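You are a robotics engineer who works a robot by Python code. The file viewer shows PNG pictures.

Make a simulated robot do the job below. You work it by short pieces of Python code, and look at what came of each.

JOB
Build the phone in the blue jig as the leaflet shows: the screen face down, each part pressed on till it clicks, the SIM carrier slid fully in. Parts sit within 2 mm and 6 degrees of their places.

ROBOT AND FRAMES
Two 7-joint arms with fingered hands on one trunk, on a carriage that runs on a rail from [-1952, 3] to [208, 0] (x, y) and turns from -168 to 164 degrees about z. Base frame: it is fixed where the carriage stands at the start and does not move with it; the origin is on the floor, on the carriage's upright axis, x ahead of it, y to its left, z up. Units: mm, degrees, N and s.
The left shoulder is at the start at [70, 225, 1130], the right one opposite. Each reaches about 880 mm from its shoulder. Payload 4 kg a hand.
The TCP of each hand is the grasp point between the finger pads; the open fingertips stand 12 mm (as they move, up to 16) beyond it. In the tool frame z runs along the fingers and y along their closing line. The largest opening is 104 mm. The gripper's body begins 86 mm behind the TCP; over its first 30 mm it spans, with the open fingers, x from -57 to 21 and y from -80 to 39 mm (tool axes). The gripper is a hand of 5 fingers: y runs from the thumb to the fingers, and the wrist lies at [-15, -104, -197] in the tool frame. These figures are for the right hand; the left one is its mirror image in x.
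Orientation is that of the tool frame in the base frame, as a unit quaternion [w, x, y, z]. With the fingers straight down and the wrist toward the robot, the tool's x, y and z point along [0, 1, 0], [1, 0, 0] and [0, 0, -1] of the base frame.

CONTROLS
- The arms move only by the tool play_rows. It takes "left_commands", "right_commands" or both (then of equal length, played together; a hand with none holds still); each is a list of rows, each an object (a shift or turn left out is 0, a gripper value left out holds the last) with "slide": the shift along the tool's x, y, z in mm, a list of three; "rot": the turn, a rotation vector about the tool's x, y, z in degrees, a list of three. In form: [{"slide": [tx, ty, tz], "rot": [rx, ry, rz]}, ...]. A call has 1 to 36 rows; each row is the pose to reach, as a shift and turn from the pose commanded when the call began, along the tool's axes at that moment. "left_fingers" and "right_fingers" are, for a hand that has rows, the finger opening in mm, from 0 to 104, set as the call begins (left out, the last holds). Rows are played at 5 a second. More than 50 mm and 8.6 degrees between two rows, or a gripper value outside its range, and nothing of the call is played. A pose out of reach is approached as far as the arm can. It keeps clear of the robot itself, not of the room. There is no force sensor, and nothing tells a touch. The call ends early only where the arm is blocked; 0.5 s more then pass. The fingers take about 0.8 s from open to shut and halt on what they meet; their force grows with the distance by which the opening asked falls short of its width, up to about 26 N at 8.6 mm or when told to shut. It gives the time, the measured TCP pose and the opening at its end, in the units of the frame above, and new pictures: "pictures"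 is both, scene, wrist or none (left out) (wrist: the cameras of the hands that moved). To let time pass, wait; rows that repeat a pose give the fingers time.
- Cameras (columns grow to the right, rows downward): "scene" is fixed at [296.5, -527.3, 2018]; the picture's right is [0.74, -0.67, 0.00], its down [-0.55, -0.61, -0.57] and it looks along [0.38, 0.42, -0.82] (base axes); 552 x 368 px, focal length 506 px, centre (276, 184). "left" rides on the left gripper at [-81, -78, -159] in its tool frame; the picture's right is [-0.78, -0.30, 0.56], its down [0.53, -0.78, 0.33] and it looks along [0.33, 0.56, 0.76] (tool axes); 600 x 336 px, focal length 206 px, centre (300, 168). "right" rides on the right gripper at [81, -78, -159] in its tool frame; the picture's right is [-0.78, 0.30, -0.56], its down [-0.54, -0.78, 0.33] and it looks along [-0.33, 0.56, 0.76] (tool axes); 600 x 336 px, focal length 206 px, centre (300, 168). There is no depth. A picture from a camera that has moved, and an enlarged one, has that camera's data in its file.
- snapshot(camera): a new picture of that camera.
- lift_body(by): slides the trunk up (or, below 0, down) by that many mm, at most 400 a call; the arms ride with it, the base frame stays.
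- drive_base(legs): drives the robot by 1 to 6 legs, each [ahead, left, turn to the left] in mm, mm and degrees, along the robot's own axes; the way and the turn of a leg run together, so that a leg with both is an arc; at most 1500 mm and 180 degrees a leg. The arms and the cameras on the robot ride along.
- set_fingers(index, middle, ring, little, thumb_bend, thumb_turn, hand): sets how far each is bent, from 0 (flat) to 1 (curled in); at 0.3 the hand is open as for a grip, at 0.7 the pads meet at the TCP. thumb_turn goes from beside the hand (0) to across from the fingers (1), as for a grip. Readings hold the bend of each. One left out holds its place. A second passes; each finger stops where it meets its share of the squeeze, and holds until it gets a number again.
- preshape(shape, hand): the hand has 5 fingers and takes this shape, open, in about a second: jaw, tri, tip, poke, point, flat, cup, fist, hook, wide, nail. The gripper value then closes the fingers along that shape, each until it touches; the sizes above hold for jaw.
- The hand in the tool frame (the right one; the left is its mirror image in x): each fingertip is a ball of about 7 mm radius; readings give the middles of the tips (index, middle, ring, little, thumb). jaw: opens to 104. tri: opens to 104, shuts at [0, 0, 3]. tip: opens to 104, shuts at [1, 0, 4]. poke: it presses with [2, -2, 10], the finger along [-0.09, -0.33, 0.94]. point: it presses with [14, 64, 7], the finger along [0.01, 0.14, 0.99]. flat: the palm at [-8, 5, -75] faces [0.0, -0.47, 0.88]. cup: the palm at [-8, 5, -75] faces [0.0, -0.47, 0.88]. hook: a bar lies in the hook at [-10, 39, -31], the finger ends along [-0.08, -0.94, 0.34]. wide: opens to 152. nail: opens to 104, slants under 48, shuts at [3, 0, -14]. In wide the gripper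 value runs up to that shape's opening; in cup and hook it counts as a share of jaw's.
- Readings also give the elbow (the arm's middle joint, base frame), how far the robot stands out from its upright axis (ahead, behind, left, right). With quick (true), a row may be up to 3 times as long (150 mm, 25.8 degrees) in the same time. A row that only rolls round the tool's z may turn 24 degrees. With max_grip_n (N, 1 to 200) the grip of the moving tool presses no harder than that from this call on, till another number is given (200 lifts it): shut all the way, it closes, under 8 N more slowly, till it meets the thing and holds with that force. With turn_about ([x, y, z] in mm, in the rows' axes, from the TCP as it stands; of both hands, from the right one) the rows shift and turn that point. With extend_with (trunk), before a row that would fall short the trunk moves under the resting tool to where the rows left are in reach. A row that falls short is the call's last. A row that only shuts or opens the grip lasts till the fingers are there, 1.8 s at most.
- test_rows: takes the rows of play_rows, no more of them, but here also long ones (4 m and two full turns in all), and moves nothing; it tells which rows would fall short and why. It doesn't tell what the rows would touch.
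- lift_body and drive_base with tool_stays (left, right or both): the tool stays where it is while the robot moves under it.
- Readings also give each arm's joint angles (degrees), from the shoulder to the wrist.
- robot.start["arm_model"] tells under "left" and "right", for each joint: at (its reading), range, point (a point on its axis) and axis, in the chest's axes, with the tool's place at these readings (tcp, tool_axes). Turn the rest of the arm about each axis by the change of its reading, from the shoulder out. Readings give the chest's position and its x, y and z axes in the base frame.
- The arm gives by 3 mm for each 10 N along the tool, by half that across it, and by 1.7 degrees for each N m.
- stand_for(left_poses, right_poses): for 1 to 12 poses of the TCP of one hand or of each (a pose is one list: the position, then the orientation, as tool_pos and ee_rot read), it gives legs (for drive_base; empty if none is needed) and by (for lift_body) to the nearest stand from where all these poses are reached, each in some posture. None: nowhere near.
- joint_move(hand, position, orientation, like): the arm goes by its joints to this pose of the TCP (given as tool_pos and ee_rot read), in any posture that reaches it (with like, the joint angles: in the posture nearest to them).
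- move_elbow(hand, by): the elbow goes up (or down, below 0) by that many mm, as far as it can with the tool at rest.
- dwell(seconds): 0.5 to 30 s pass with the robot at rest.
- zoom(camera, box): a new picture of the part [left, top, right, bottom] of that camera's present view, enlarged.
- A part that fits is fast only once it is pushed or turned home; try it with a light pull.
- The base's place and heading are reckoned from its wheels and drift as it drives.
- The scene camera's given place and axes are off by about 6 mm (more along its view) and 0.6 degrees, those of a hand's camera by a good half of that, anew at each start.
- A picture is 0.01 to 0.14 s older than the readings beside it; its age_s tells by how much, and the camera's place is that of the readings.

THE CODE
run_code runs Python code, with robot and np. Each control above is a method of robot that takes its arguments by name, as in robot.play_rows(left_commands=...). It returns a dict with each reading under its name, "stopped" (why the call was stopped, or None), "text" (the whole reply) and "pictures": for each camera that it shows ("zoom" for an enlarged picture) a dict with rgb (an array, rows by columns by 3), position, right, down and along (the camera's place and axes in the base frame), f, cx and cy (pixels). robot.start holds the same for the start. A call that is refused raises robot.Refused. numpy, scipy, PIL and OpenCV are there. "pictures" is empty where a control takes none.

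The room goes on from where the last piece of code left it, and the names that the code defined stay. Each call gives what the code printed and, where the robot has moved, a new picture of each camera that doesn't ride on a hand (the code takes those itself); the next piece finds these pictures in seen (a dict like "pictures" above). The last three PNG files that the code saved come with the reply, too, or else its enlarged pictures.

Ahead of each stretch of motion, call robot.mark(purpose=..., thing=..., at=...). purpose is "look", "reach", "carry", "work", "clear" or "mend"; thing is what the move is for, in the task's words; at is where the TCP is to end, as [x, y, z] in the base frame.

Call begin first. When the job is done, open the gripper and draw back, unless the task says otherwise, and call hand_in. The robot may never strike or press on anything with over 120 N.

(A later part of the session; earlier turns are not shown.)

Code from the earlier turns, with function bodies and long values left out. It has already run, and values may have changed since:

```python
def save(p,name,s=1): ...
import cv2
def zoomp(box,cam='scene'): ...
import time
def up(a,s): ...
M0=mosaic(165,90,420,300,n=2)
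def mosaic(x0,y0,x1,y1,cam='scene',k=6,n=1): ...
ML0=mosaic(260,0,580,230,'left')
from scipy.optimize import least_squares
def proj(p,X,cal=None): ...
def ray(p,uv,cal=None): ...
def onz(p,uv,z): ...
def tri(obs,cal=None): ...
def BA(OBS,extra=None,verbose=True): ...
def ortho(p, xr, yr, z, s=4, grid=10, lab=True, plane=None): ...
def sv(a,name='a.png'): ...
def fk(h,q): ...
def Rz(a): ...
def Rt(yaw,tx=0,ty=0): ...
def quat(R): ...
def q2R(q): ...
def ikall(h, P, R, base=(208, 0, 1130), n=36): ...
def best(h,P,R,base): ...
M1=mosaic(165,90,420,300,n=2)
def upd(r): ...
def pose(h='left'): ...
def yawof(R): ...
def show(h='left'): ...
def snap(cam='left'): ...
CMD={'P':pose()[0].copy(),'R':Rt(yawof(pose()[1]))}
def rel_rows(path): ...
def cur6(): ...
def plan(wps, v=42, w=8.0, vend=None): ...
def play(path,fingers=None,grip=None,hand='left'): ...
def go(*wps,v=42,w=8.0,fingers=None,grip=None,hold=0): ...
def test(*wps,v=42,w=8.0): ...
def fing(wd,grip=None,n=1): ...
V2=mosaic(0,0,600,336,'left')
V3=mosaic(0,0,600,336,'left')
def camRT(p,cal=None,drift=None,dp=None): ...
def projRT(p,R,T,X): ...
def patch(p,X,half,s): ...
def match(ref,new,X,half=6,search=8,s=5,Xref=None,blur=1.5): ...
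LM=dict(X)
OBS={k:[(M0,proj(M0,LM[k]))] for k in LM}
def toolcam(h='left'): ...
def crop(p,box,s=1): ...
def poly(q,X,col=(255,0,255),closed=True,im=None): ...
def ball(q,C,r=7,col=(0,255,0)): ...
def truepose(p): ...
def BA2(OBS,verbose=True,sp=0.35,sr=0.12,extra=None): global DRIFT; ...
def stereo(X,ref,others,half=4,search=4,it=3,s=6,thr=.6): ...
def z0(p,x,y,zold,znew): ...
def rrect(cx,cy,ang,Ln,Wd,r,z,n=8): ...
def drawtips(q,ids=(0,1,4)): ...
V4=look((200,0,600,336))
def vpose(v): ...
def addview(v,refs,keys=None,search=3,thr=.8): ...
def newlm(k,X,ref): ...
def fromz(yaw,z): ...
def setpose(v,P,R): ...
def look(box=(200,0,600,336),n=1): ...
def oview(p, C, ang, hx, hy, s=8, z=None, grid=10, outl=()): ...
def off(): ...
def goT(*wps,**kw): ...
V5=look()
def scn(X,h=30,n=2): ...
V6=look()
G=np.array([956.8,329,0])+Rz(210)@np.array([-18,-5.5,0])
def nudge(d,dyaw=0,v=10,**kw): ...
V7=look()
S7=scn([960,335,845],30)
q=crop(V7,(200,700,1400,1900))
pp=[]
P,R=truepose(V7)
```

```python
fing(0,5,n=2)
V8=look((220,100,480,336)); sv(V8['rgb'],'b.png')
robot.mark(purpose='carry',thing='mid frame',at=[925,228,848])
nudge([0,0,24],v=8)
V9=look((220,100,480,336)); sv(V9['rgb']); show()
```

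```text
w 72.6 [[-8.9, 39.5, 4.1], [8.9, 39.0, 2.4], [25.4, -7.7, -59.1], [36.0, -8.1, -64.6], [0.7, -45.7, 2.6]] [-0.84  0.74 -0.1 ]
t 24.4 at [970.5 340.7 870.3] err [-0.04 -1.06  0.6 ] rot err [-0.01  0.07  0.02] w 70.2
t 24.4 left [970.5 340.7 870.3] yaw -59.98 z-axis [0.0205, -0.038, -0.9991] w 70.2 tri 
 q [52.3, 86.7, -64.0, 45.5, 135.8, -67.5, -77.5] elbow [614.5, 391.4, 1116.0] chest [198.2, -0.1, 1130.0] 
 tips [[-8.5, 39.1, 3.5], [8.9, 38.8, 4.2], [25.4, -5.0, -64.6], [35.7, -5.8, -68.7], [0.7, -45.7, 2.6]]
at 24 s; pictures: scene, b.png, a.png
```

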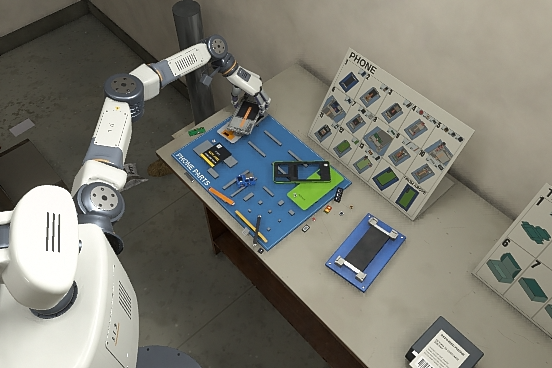

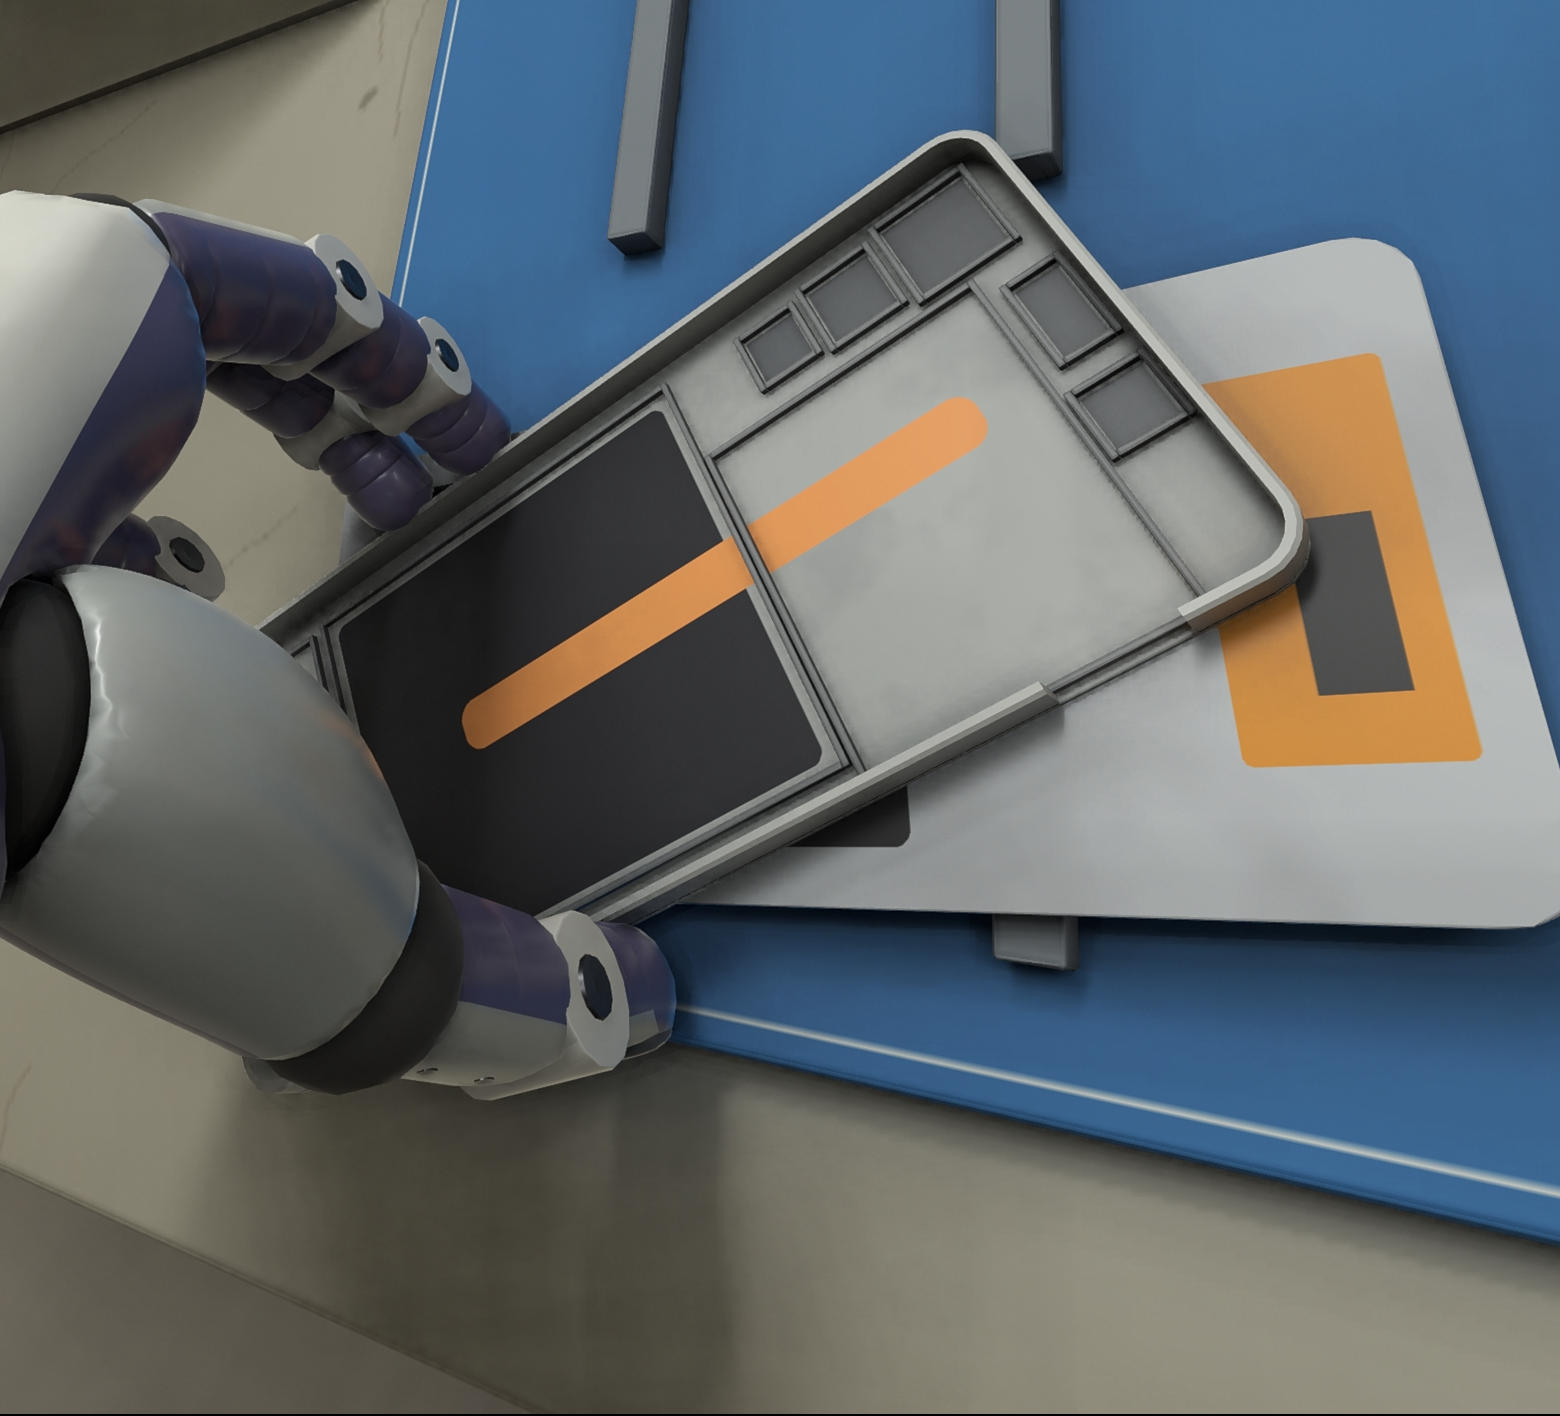

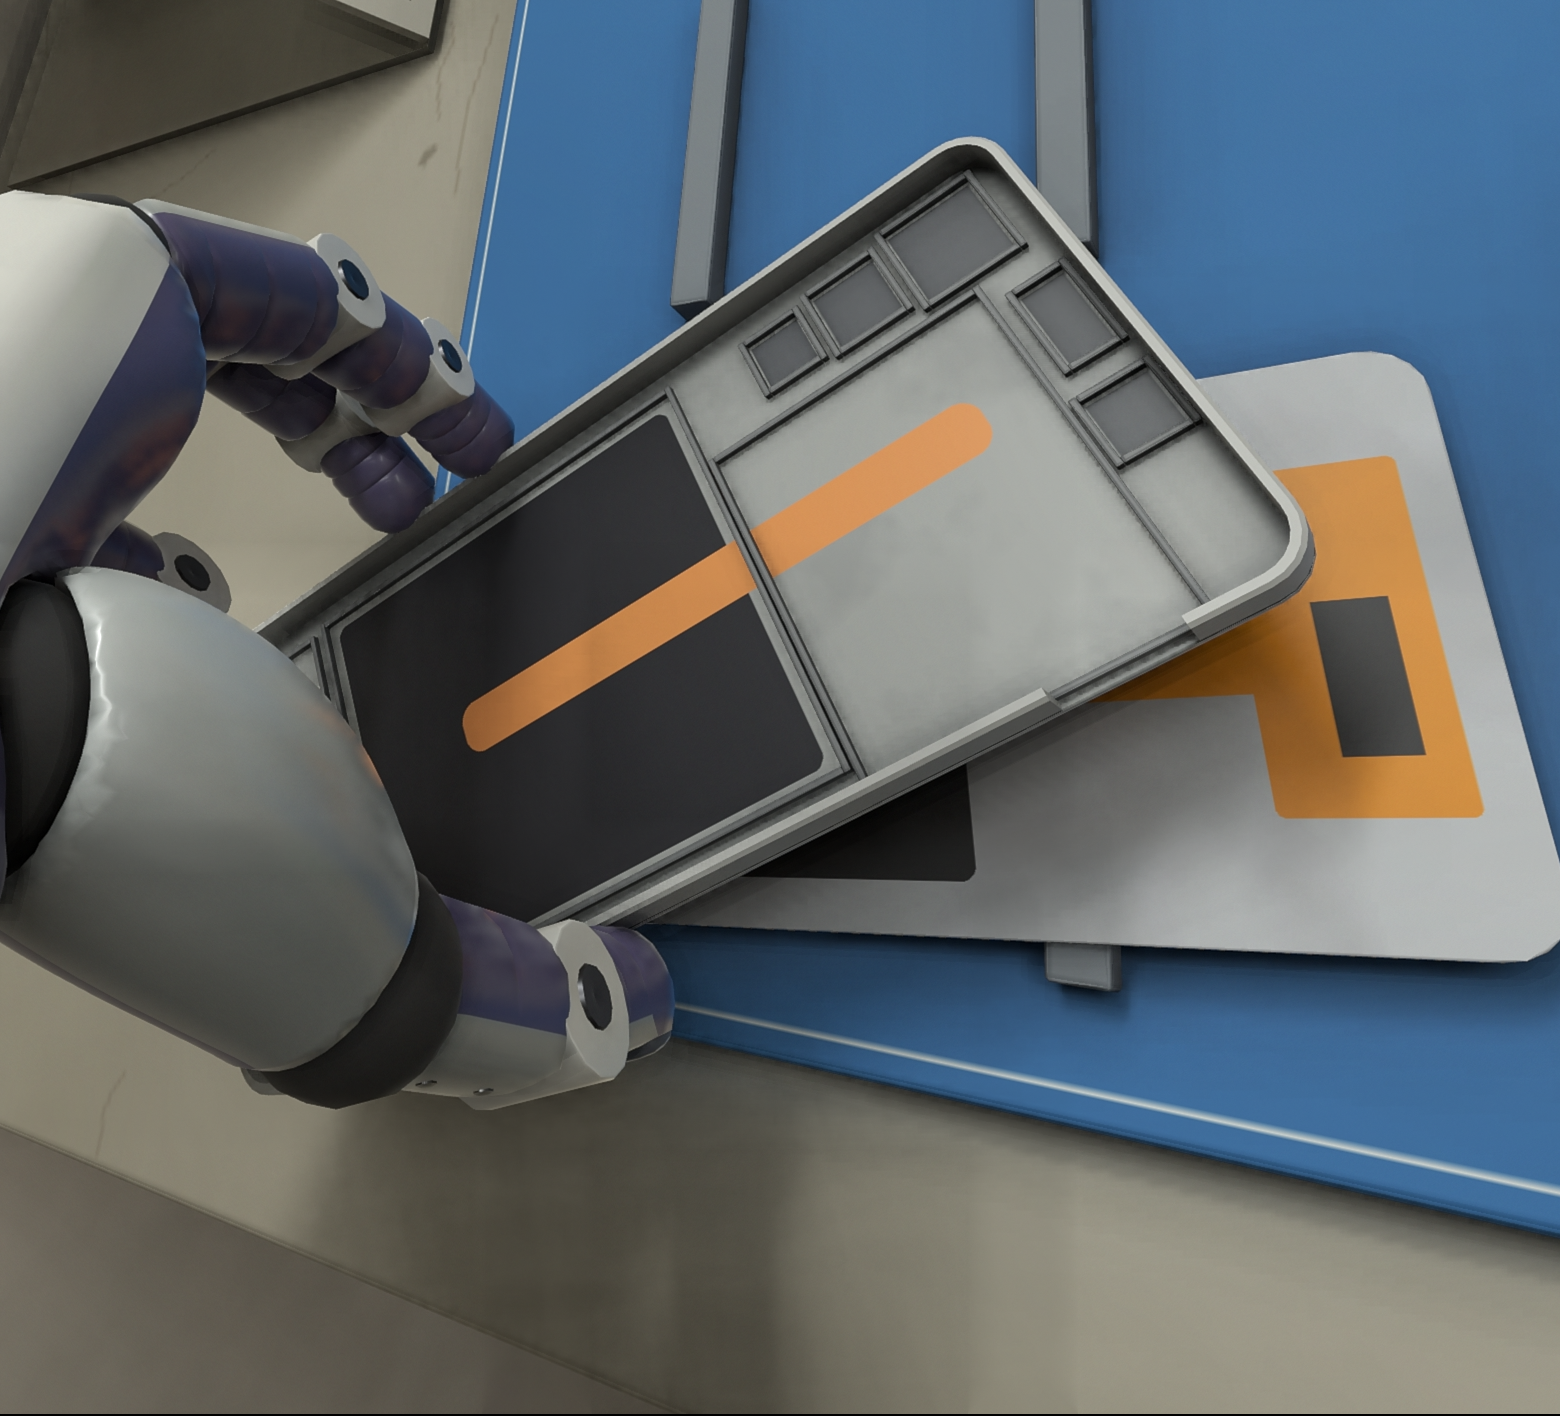

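```python
for uv in ((598,246),(695,327),(504,313),(598,397)):
    stereo(onz(M0,uv,834),M0,[V3,V4,ML0],half=4,search=4)
test([950,285,876,10,-2.5],[915,227,862,90,-2.5])
go([950,285,876,10,-2.5],[915,227,862,90,-2.5],v=25,w=8.3); show()
V10=look((200,0,600,336)); sv(cv2.resize(V10['rgb'],None,fx=.6,fy=.6,interpolation=cv2.INTER_AREA))
```

```text
[960.84 261.93 836.7 ] err 1.72 [0.65, 0.65, 0.95]
[963.68 189.69 834.01] err 0.32 [0.62, 0.6, 0.74]
[897.86 261.84 833.85] err 0.06 [0.0, 0.0, 0.97]
[897.72 189.21 833.87] err 0.54 [0.65, 0.7, 0.79]
every row is in reach
left fingertips at the last pose, as now bent (base frame): [[923.0, 267.0, 860.0], [905.0, 267.0, 860.0], [890.0, 220.0, 926.0], [879.0, 218.0, 931.0], [915.0, 182.0, 857.0]]
t 28.9 at [916.8 226.7 862.8] err [ 1.8 -0.3  0.8] rot err [-0.09 -0.11 -0.  ] w 0.6
t 28.9 left [916.8 226.7 862.8] yaw 90.00 z-axis [0.002, 0.042, -0.9991] w 0.6 tri 
 q [57.7, 71.2, -60.3, 83.3, 50.9, -115.0, 129.7] elbow [664.1, 330.9, 1072.8] chest [198.1, 0.1, 1130.2] 
 tips [[-9.3, 4.4, 5.0], [8.5, 5.3, 3.6], [25.1, -6.9, -56.2], [37.3, -8.2, -61.8], [0.1, -12.5, 2.6]]
at 29 s; pictures: scene, a.png
```

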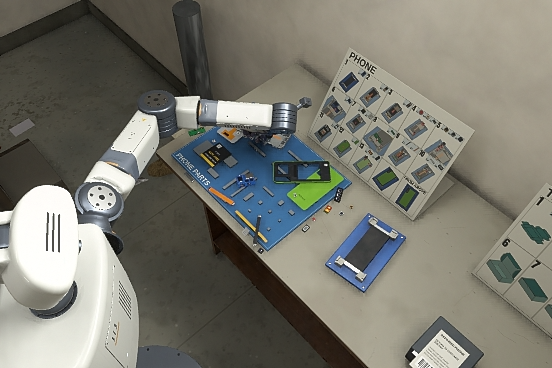

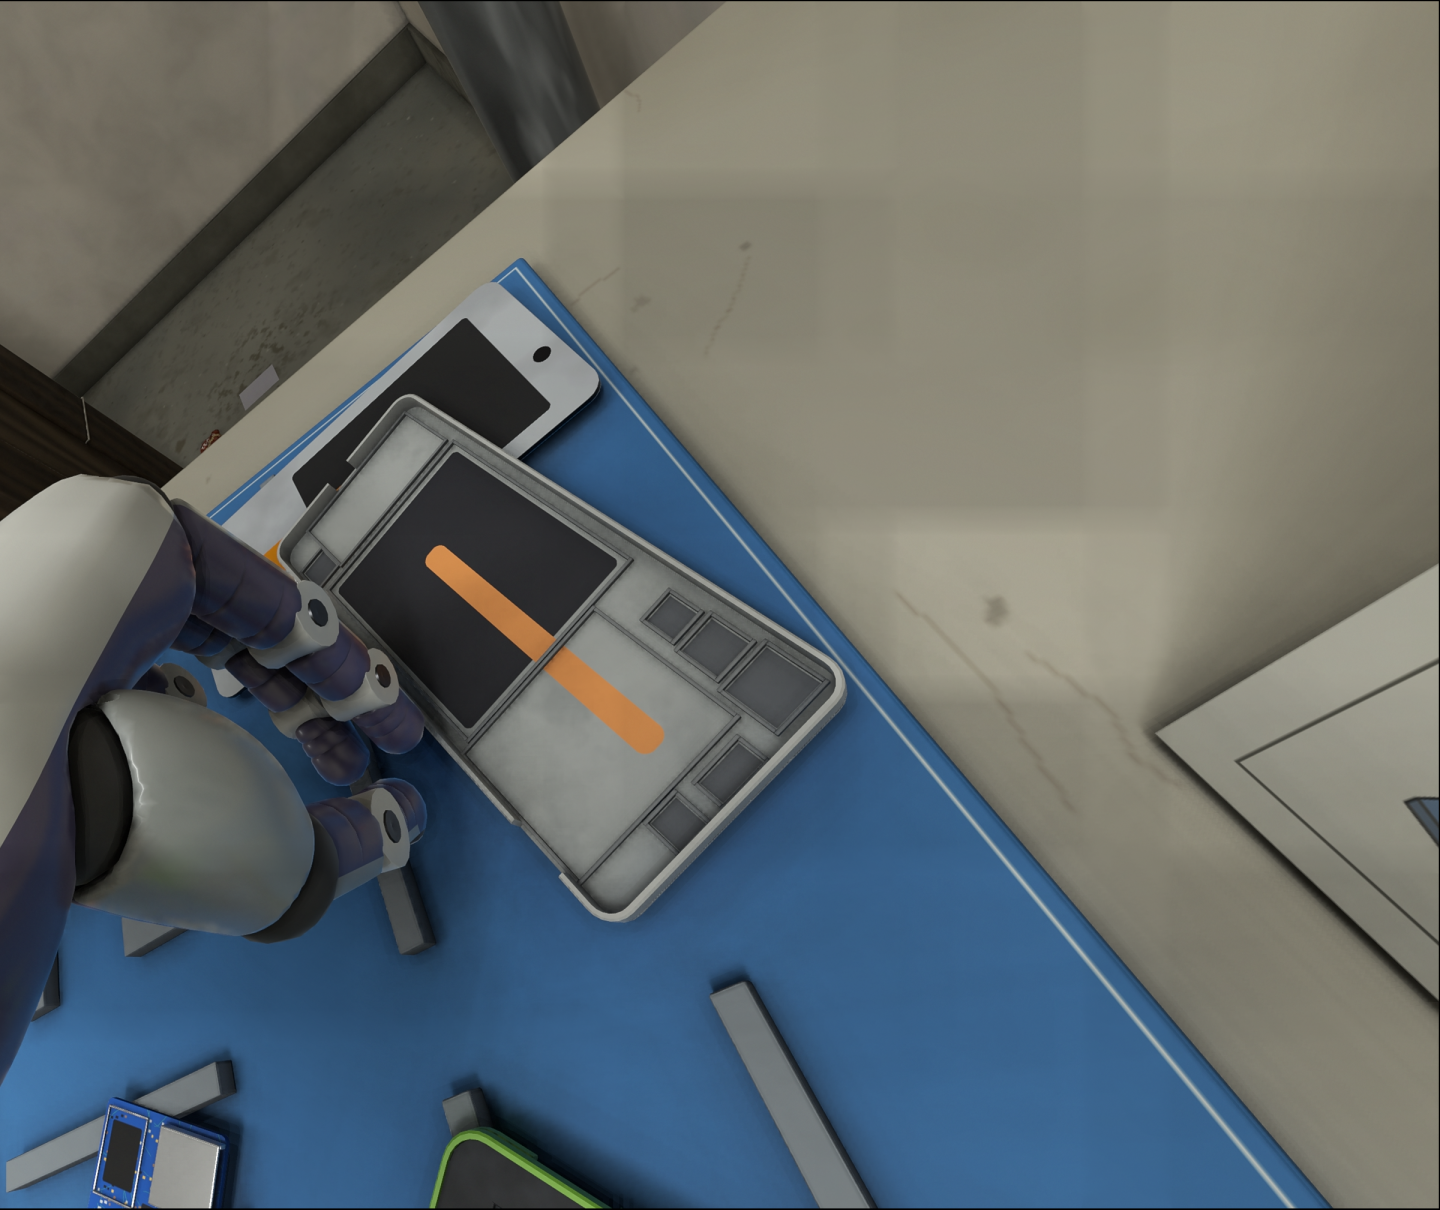

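```python
for k in('or1','or2','fx1','fx2'): OBS[k]=[o for o in OBS[k] if not(o[0] is V10)]
newlm('matFL',stereo([1021.5,386.5,826.8],V10,[V10],half=4) if False else onz(V10,(516/.6,268/.6),826.8),V10); print(LM['matFL'])
addview(V10,[V2,V3,V4,ML0],keys=['mb1','mb2','mb3','sens','bqr'],search=6)
S10=scn([930,280,840],45)
sv(np.hstack([ortho(v,(830,1040),(150,400),837,3.6,10) for v in (V10,S10)]))
```

```text
[1018.06  385.38  826.8 ]
mb3 0.87 [-1.5  1. ];
at 29 s; pictures: a.png
```

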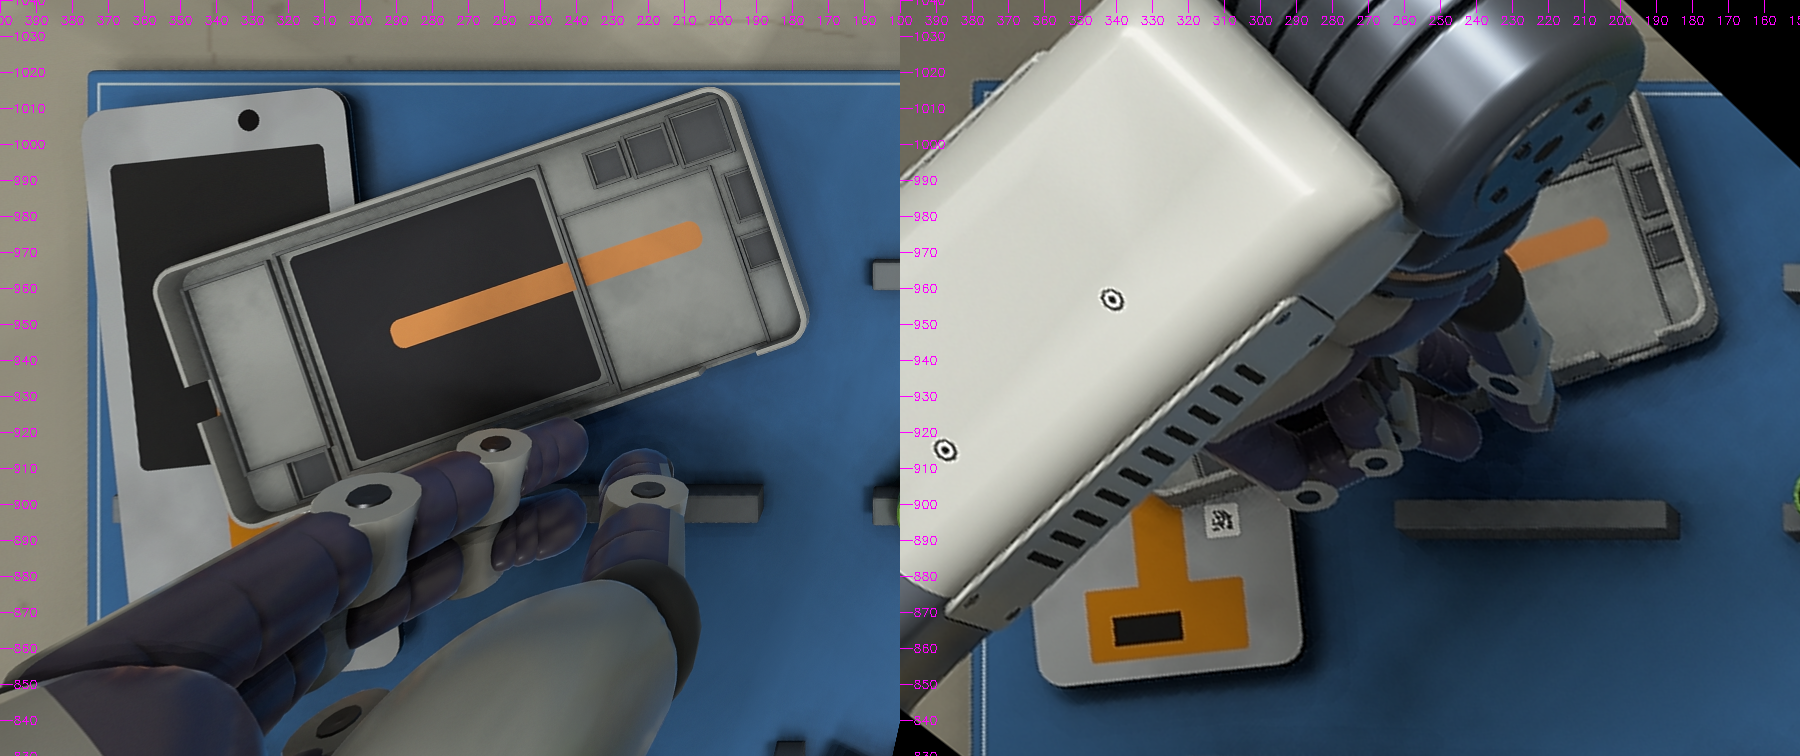

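```python
def addpts(k,obs):
    Xw,e=tri(obs); LM[k]=Xw; OBS[k]=[(p,np.array(uv,float)) for p,uv in obs]; print(k,Xw,round(e,2))
st=stereo(onz(V10,(995/.6,610/.6),819),V10,[M1,ML0],half=8,search=6,thr=.5)
def sheet(items,h=60,s=3):
    ims=[]
    for p,uv in items:
        u,v=int(round(uv[0])),int(round(uv[1])); im=cv2.copyMakeBorder(p['rgb'],h,h,h,h,cv2.BORDER_CONSTANT)[v:v+2*h,u:u+2*h]; im=up(im,s)
        c=int(h*s+s/2-.5); cv2.drawMarker(im,(c,c),(255,0,255),cv2.MARKER_CROSS,10,1); cv2.putText(im,'%d,%d'%(u,v),(4,14),0,.5,(255,255,0),1); ims.append(im)
    while len(ims)%5: ims.append(ims[0]*0)
    return np.vstack([np.hstack(ims[i:i+5]) for i in range(0,len(ims),5)])
cands={'r1':[901,188.5,833.9],'r2':[893.5,188.5,833.9],'r3':[966.5,157,833.9],'lf':tri([(V10,(1240/.6,762/.6)),(V3,(851*2,390*2))])[0]}
print(cands['lf'])
sv(sheet([(v,proj(v,Xc)) for Xc in cands.values() for v in (V10,V3,V4,V6,ML0)],50,3))
```

```text
[1049.14  200.35  821.56] err 2.68 [0.96, 0.96]
[1053.75  160.63  833.48]
at 29 s; pictures: a.png
```

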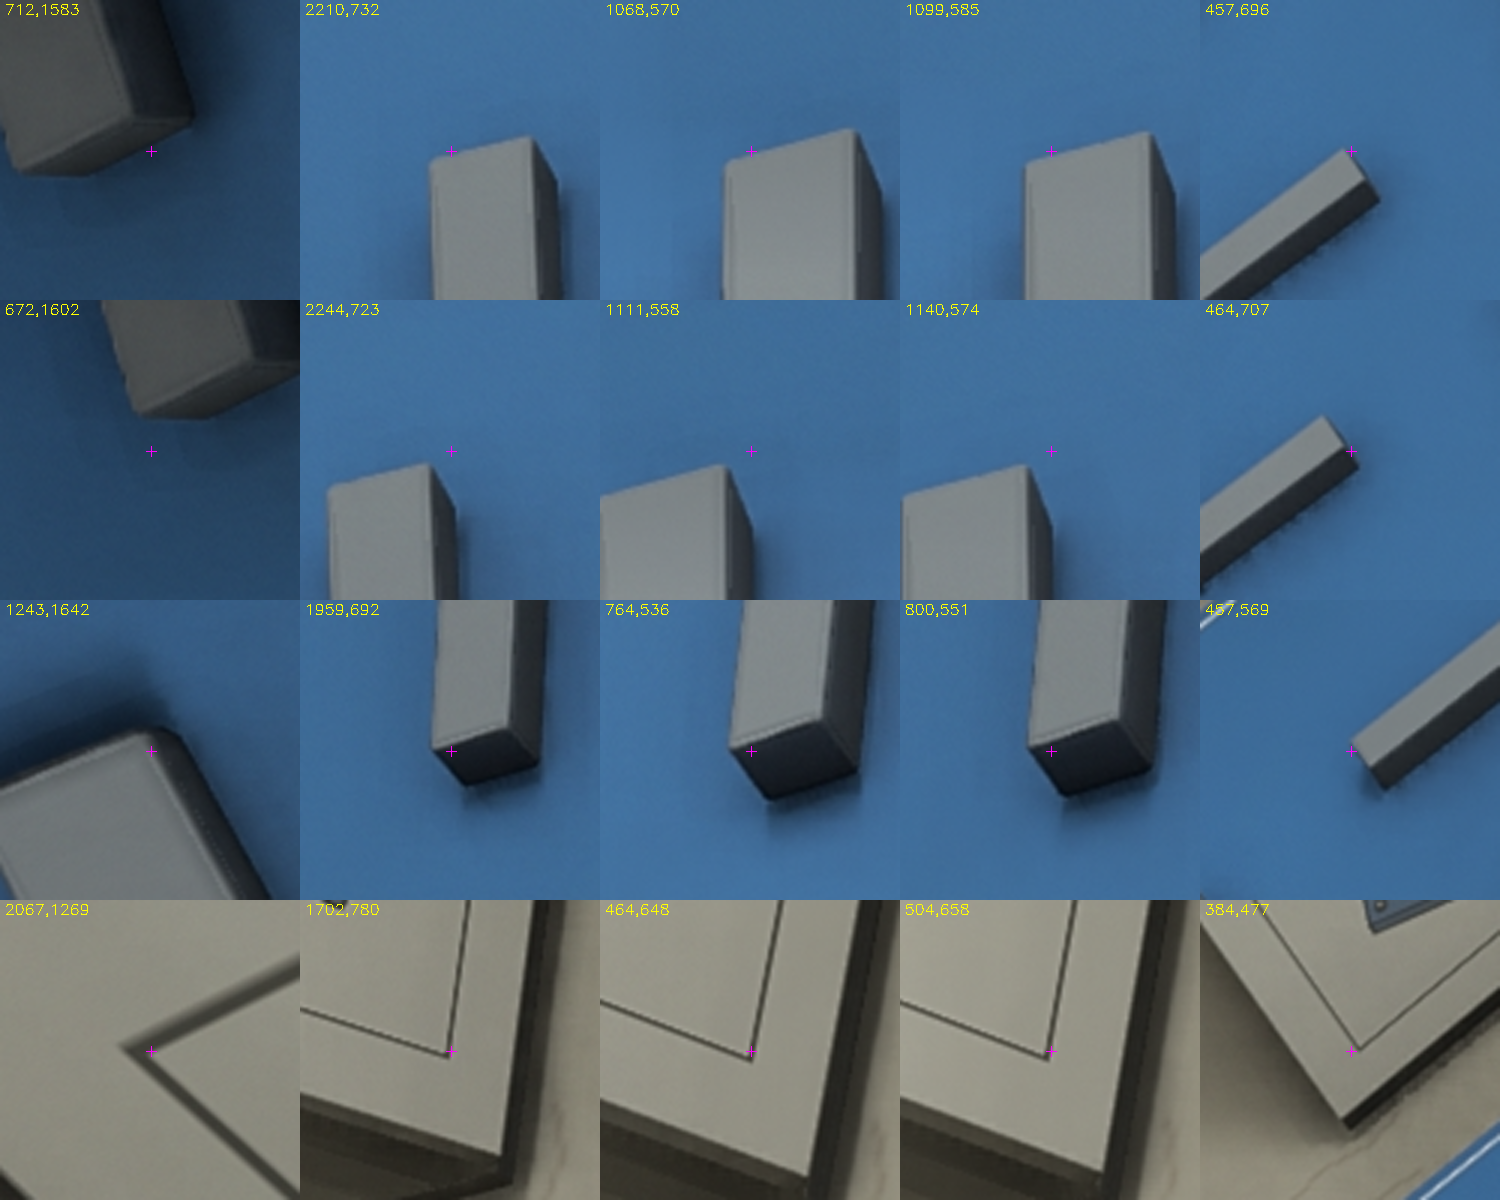

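```python
vs=(V10,V3,V4,V6,ML0)
addpts('r1',list(zip(vs,[(706,1572),(2203,734.3),(1059,574),(1090.3,589.3),(454.7,695)])))
addpts('r2',list(zip(vs,[(667.7,1589.7),(2237,727),(1102.3,562.3),(1132.3,578.3),(462,706.7)])))
addpts('r3',list(zip(vs,[(1242,1634.7),(1952.7,691),(757,534.7),(792.7,549.3),(457,565.7)])))
addpts('lf',list(zip(vs,[(2061.7,1268),(1701,782),(464,651),(502.7,661),(386.7,476.7)])))
newlm('stain',onz(V10,(995/.6,610/.6),819),V10)
for v in (M1,ML0,V3,V4,V6): addview(v,[V10],['stain'],search=6,thr=.85)
OBS['matFL']=[(V10,np.array([516.5/.6,268/.6]))]*2
ex=lambda cal,X:(X['matFL']-(X['matNL']+X['matFR']-X['matNR']))/.3
BA2(OBS,False,extra=ex); print(V10['pose'][0],V10['raw'][0],truepose(V10)[0])
for k in ('r1','r2','r3','lf','stain','matFL','mb3'): print(k,LM[k],[round(float(np.linalg.norm(proj(p,LM[k])-uv)),1) for p,uv in OBS[k]])
```

```text
r1 [902.   189.66 835.1 ] 0.67
r2 [894.43 189.67 834.76] 0.9
r3 [967.39 157.09 835.17] 0.87
lf [1054.64  160.46  832.33] 1.04
stain 0.97 [ 2.1 -1.5]; 
stain 0.97 [ 2.3 -1.7]; 

stain 0.97 [ 2.6 -2.1]; 
stain 0.98 [ 2.6 -2.2]; 
rms 0.46 
left [ 0.72 -2.13  6.64  0.38  0.13  0.36] [0.43 0.35 0.59 0.06 0.07 0.07] 
scene [-1.24  3.7  -8.69  0.74 -0.13  0.17] right [ 1.35 -2.64 -3.41  0.08 -0.17 -0.08] drift [1.08 0.23 0.08] tipres [ 0.03 -1.74 -1.02 -0.   -0.   -0.  ]
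dp [[-0.21 -0.75 -0.2  -0.    0.03 -0.12]
 [-0.21 -0.03 -1.11 -0.09  0.08  0.1 ]
 [-0.29 -0.18  0.13  0.01  0.   -0.01]
 [-0.42  0.1   0.62 -0.07  0.09  0.06]
 [ 0.04  0.35 -0.5   0.11 -0.    0.03]
 [ 0.62 -0.35  0.08 -0.1  -0.04 -0.01]
 [ 0.46  0.53 -0.13 -0.02 -0.07 -0.02]
 [ 0.08 -0.15  0.28 -0.03 -0.07 -0.12]]
matNR [697.76 -45.51 827.97] [0.45 0.55 0.75] 3 0.08
sNL [ 787.37 -187.77  832.4 ] [0.55 0.57 0.77] 5 0.23
bqr [817.06 308.29 839.76] [0.29 0.27 0.71] 8 0.08
[916.8 226.7 862.8] [917.23 226.25 863.77] [916.88 226.55 863.08]
r1 [901.43 189.39 835.13] [1.2, 0.5, 0.8, 0.3, 0.4]
r2 [893.87 189.44 834.97] [0.3, 0.1, 0.3, 0.4, 1.3]
r3 [967.25 156.56 835.04] [1.0, 0.2, 0.4, 0.5, 0.4]
lf [1055.19  159.76  831.92] [0.0, 0.1, 0.2, 0.1, 0.0]
stain [1049.52  202.22  820.54] [0.4, 0.2, 0.1, 0.3, 0.3]
matFL [1019.4   384.14  828.  ] [0.0, 0.0]
mb3 [787.37 173.29 837.06] [0.1, 0.0, 0.1, 0.1, 0.1, 0.1, 0.1]
at 29 s; pictures: none, as the robot has not moved
```

```python
robot.mark(purpose='mend',thing='mid frame',at=[954,265,843])
OFF=np.array([0.5,0,0.7])
goT([930,240,872,65],[954,264,862,18],fingers=86,grip=6,v=30)
V11=look(); 
STATIC=['r1','r2','r3','lf','stain','matFL','mb1','mb2','mb3','qr','sens','bqr','b32','bLi','ald','ear']
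a=stereo(onz(V10,(650/.6,738/.6),837),V10,[V11],half=5); b=stereo(onz(V10,(437/.6,557/.6),838),V10,[V11],half=5)
print(np.degrees(np.arctan2(*(a-b)[[1,0]])))
C=[954,267,843.9]
sv(np.hstack([oview(v,C,-72,95,60,5,outl=[rrect(C[0],C[1],-72,163,74,7,C[2])]) for v in (V10,V11)]))
```

```text
t 31.5 at [954.  265.3 862. ] err [0.5 1.3 0.7] rot err [0.07 0.09 0.14] w 84.8
[975.87 207.43 837.48] err 0.24 [1.0]
[949.   286.18 839.57] err 0.29 [1.0]
-71.15844600366506
at 32 s; pictures: scene, a.png
```

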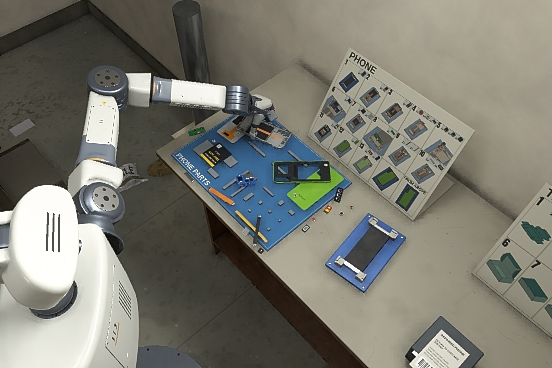

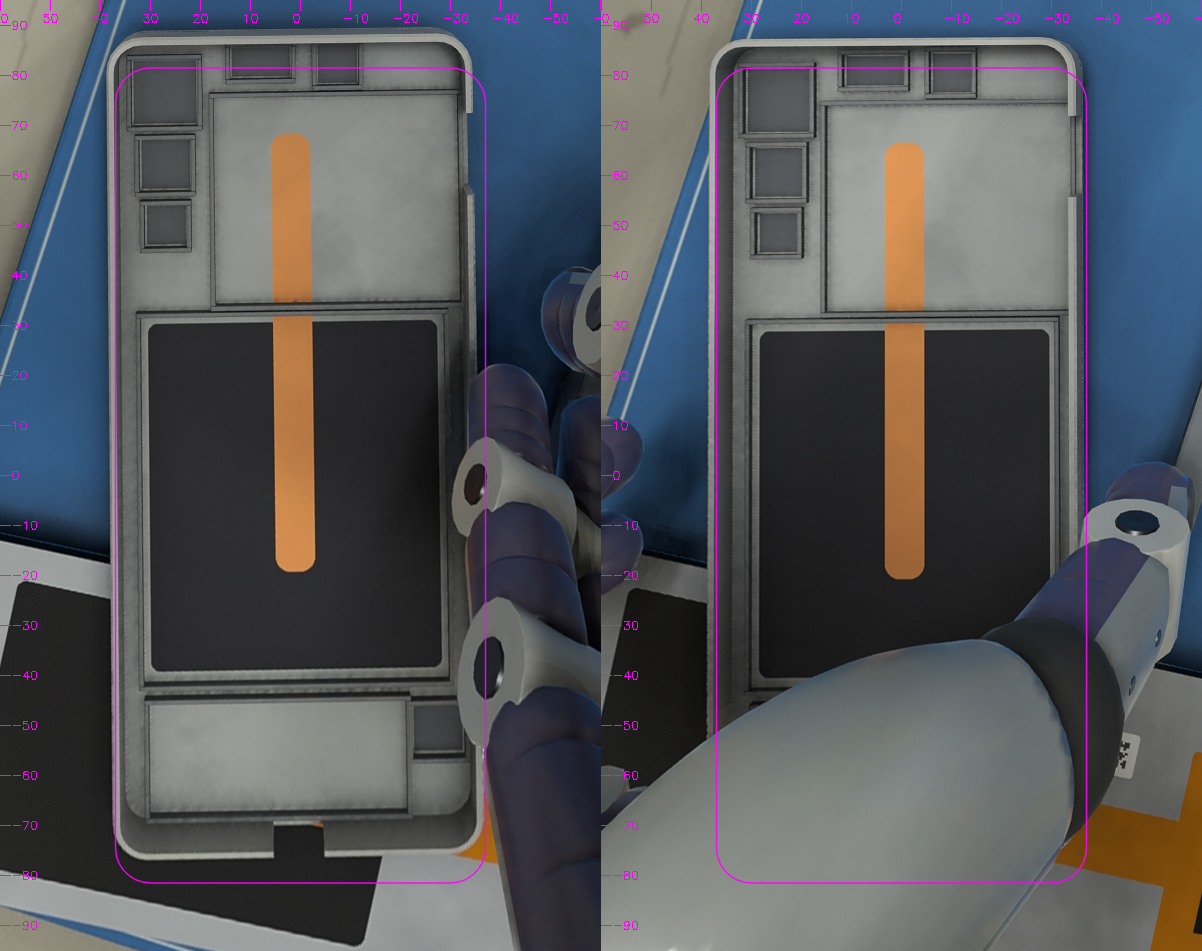

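```python
OFF=off()
goT([956.7,262.4,843.5,18.7],v=9)
if abs(pose()[0][2]-843.5)>1.2: nudge([0,0,843.5-pose()[0][2]])
fing(0,6,n=2)
nudge([0,0,16],v=8)
V12=look((220,100,480,336)); sv(cv2.resize(V12['rgb'],None,fx=.8,fy=.8,interpolation=cv2.INTER_AREA)); show()
```

```text
t 32.7 at [955.8 261.9 844. ] err [-0.4  0.8  1.2] rot err [-0.09  0.07  0.1 ] w 84.9
w 70.0 [[-8.8, 41.3, 4.6], [9.3, 42.2, 4.3], [24.9, -6.9, -58.3], [35.8, -6.4, -64.0], [0.6, -43.7, 3.1]] [-0.2  0.5  0.1]
t 35.3 at [956.6 260.  858.8] err [ 0.4 -1.1  0. ] rot err [ 0.07  0.09 -0.06] w 68.9
t 35.3 left [956.6 260.  858.8] yaw 18.64 z-axis [-0.0016, 0.0012, -1.0] w 68.9 tri 
 q [48.1, 92.8, -62.7, 93.3, 55.3, -58.0, 70.4] elbow [592.8, 409.7, 1136.7] chest [198.2, -0.1, 1130.2] 
 tips [[-9.4, 40.9, 4.3], [9.1, 39.8, 3.9], [24.7, -4.7, -66.0], [36.8, -4.5, -71.1], [0.4, -44.0, 2.4]]
at 35 s; pictures: scene, a.png
```

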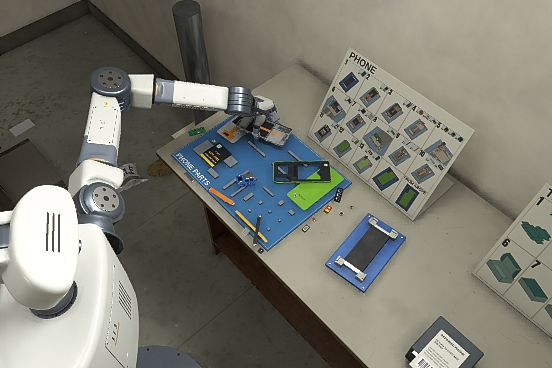

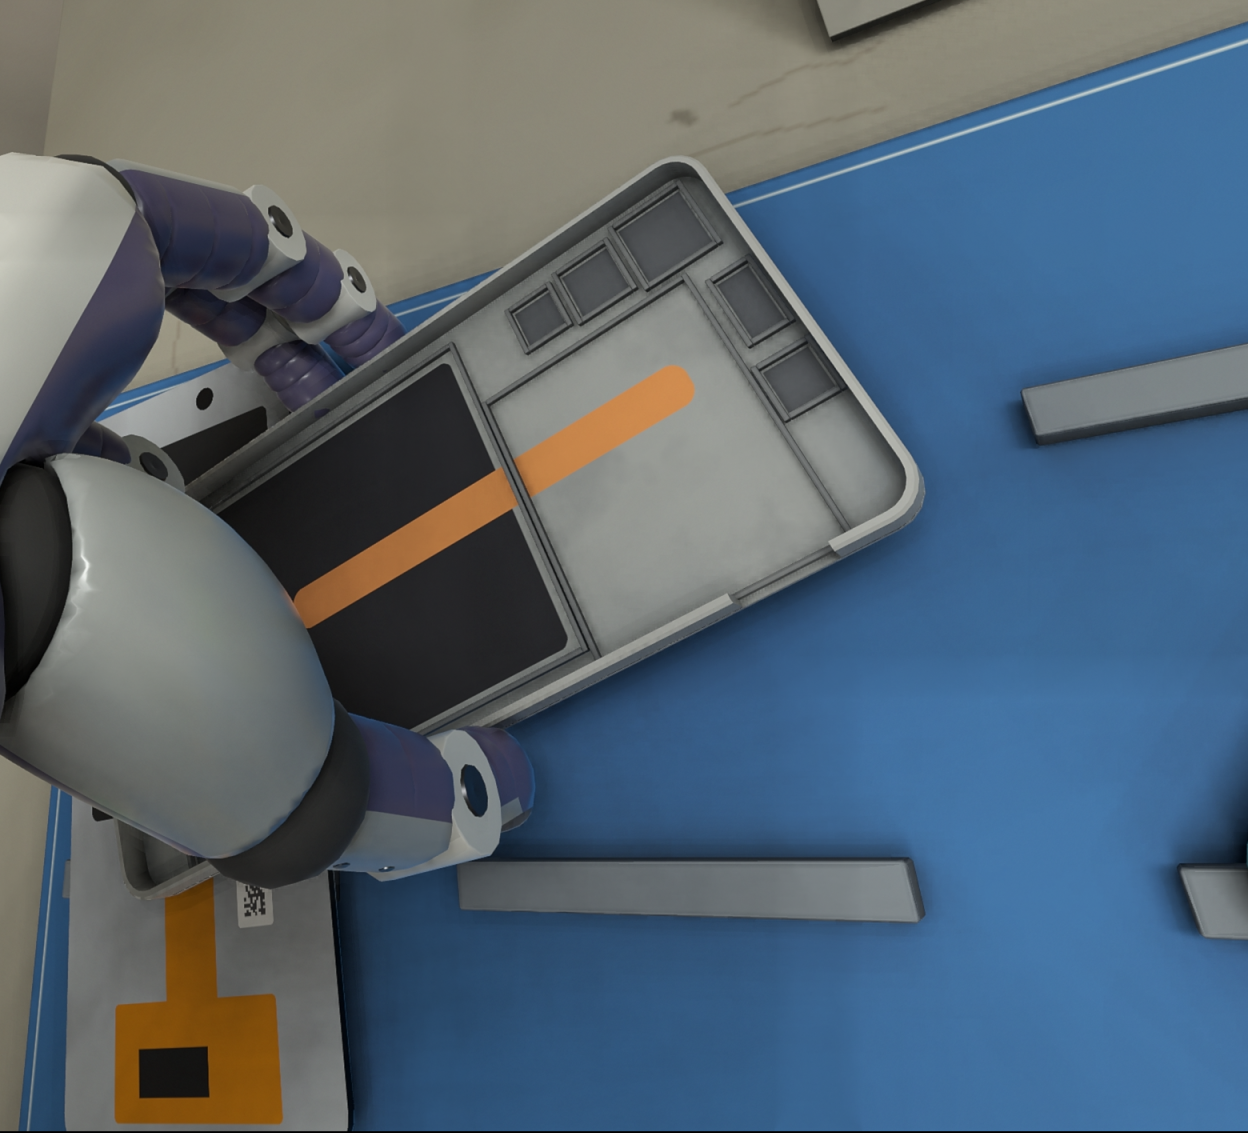

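```python
robot.mark(purpose='carry',thing='mid frame',at=[930,220,841])
OFF=np.array([1.2,0,0.6])
goT([935,228,856,75],[930.5,220,850,90],v=25)
OFF=off(); goT([930.5,220,840.8,90],v=6)
V13=look((220,100,480,336))
robot.mark(purpose='clear',thing='mid frame',at=[930,220,870])
fing(88)
robot.mark(purpose='reach',thing='screen',at=[932,338,840])
test([930,225,872,85],[932,280,880,0],[932,338,862,-84])
sv(cv2.resize(V13['rgb'],None,fx=.6,fy=.6,interpolation=cv2.INTER_AREA))
```

```text
t 37.7 at [929.1 220.1 849.8] err [-0.2  0.1  0.4] rot err [-0.11  0.    0.11] w 68.0
t 38.6 at [930.8 219.3 841.6] err [ 0.1 -0.6  1.2] rot err [0.   0.   0.11] w 67.8
w 87.2 [[-8.9, 50.7, 4.2], [9.1, 51.6, 3.6], [25.4, -6.3, -57.6], [35.8, -8.8, -63.5], [0.3, -51.9, 3.6]] [ 0.  -0.6 -0.4]
every row is in reach
left fingertips at the last pose, as now bent (base frame): [[928.0, 287.0, 858.0], [946.0, 289.0, 858.0], [956.0, 347.0, 920.0], [966.0, 351.0, 926.0], [926.0, 390.0, 859.0]]
at 40 s; pictures: scene, a.png
```

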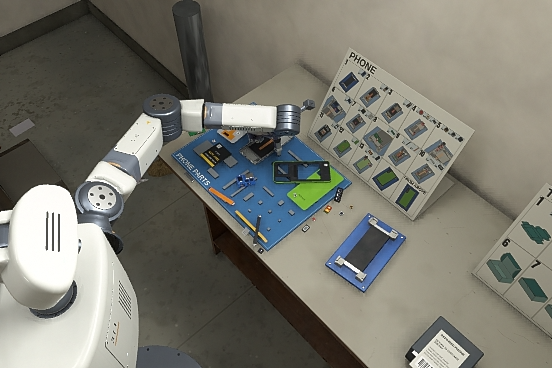

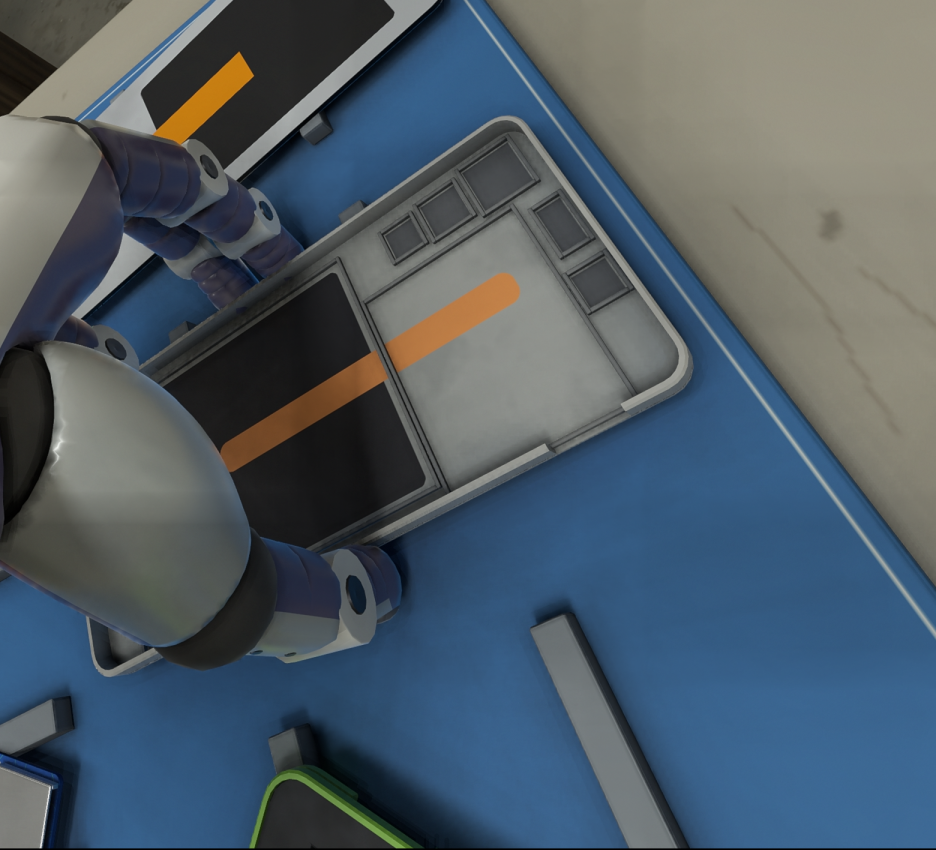

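```python
OFF=np.array([-1,0,0.7])
goT([930.5,220,858,90],[930.5,232,876,72],[932,285,880,0],[932,338,862,-84],v=25,w=8.3)
time.sleep(1); V14=look(); addview(V14,[V3,V4,V5,V6],keys=['qr','sens','bqr','b32','bLi','mb1','mb2','mb3','stain'],search=4)
def register(v,keys=None,sp=0.6,sr=0.2,obs=None):
    obs=obs or [(LM[k],uv) for k in OBS for p,uv in OBS[k] if p is v and (keys is None or k in keys)]
    Xs=np.array([o[0] for o in obs]); U=np.array([o[1] for o in obs]); sig=np.hypot(0.5,0.1*v['f']/np.linalg.norm(Xs-v['position'],axis=1))[:,None]
    f=lambda d:np.r_[((projRT(v,*camRT(v,dp=d),Xs)-U)/sig).ravel(),d/[sp,sp,sp*1.5,sr,sr,sr]]
    s=least_squares(f,np.zeros(6),loss='soft_l1',f_scale=1.5); v['dp']=s.x
    print('reg n',len(obs),'dp',s.x,'rms %.2f'%np.sqrt(np.mean(s.fun[:-6]**2)),'true',truepose(v)[0],'-cmd',truepose(v)[0]-CMD['P'])
register(V14)
S14=scn([930,280,840],45)
C=[934,338,837.3]
sv(np.hstack([oview(v,C,6,90,50,5,outl=[rrect(C[0],C[1],6,162,73,7,C[2])]) for v in (V10,V14,S14)]))
```

```text
t 45.1 at [931.4 338.2 860.7] err [-1.6  0.2 -0.6] rot err [-0.11 -0.01  0.31] w 87.0
qr 1.00 [-0.3 -0.5]; sens 0.99 [-1.1 -0.2]; bqr 1.00 [-1.  -0.2]; b32 0.99 [-0.9 -0.2]; bLi 1.00 [-0.8 -0.2]; mb1 0.98 [-0.7 -0.3]; mb2 0.98 [-0.7 -0.3]; mb3 0.99 [-0.6 -0.2]; 
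reg n 8 dp [ 1.08  0.05  0.09  0.05  0.06 -0.11] rms 0.29 true [932.48 338.25 860.79] -cmd [-0.52  0.25 -0.51]
at 45 s; pictures: scene, a.png
```

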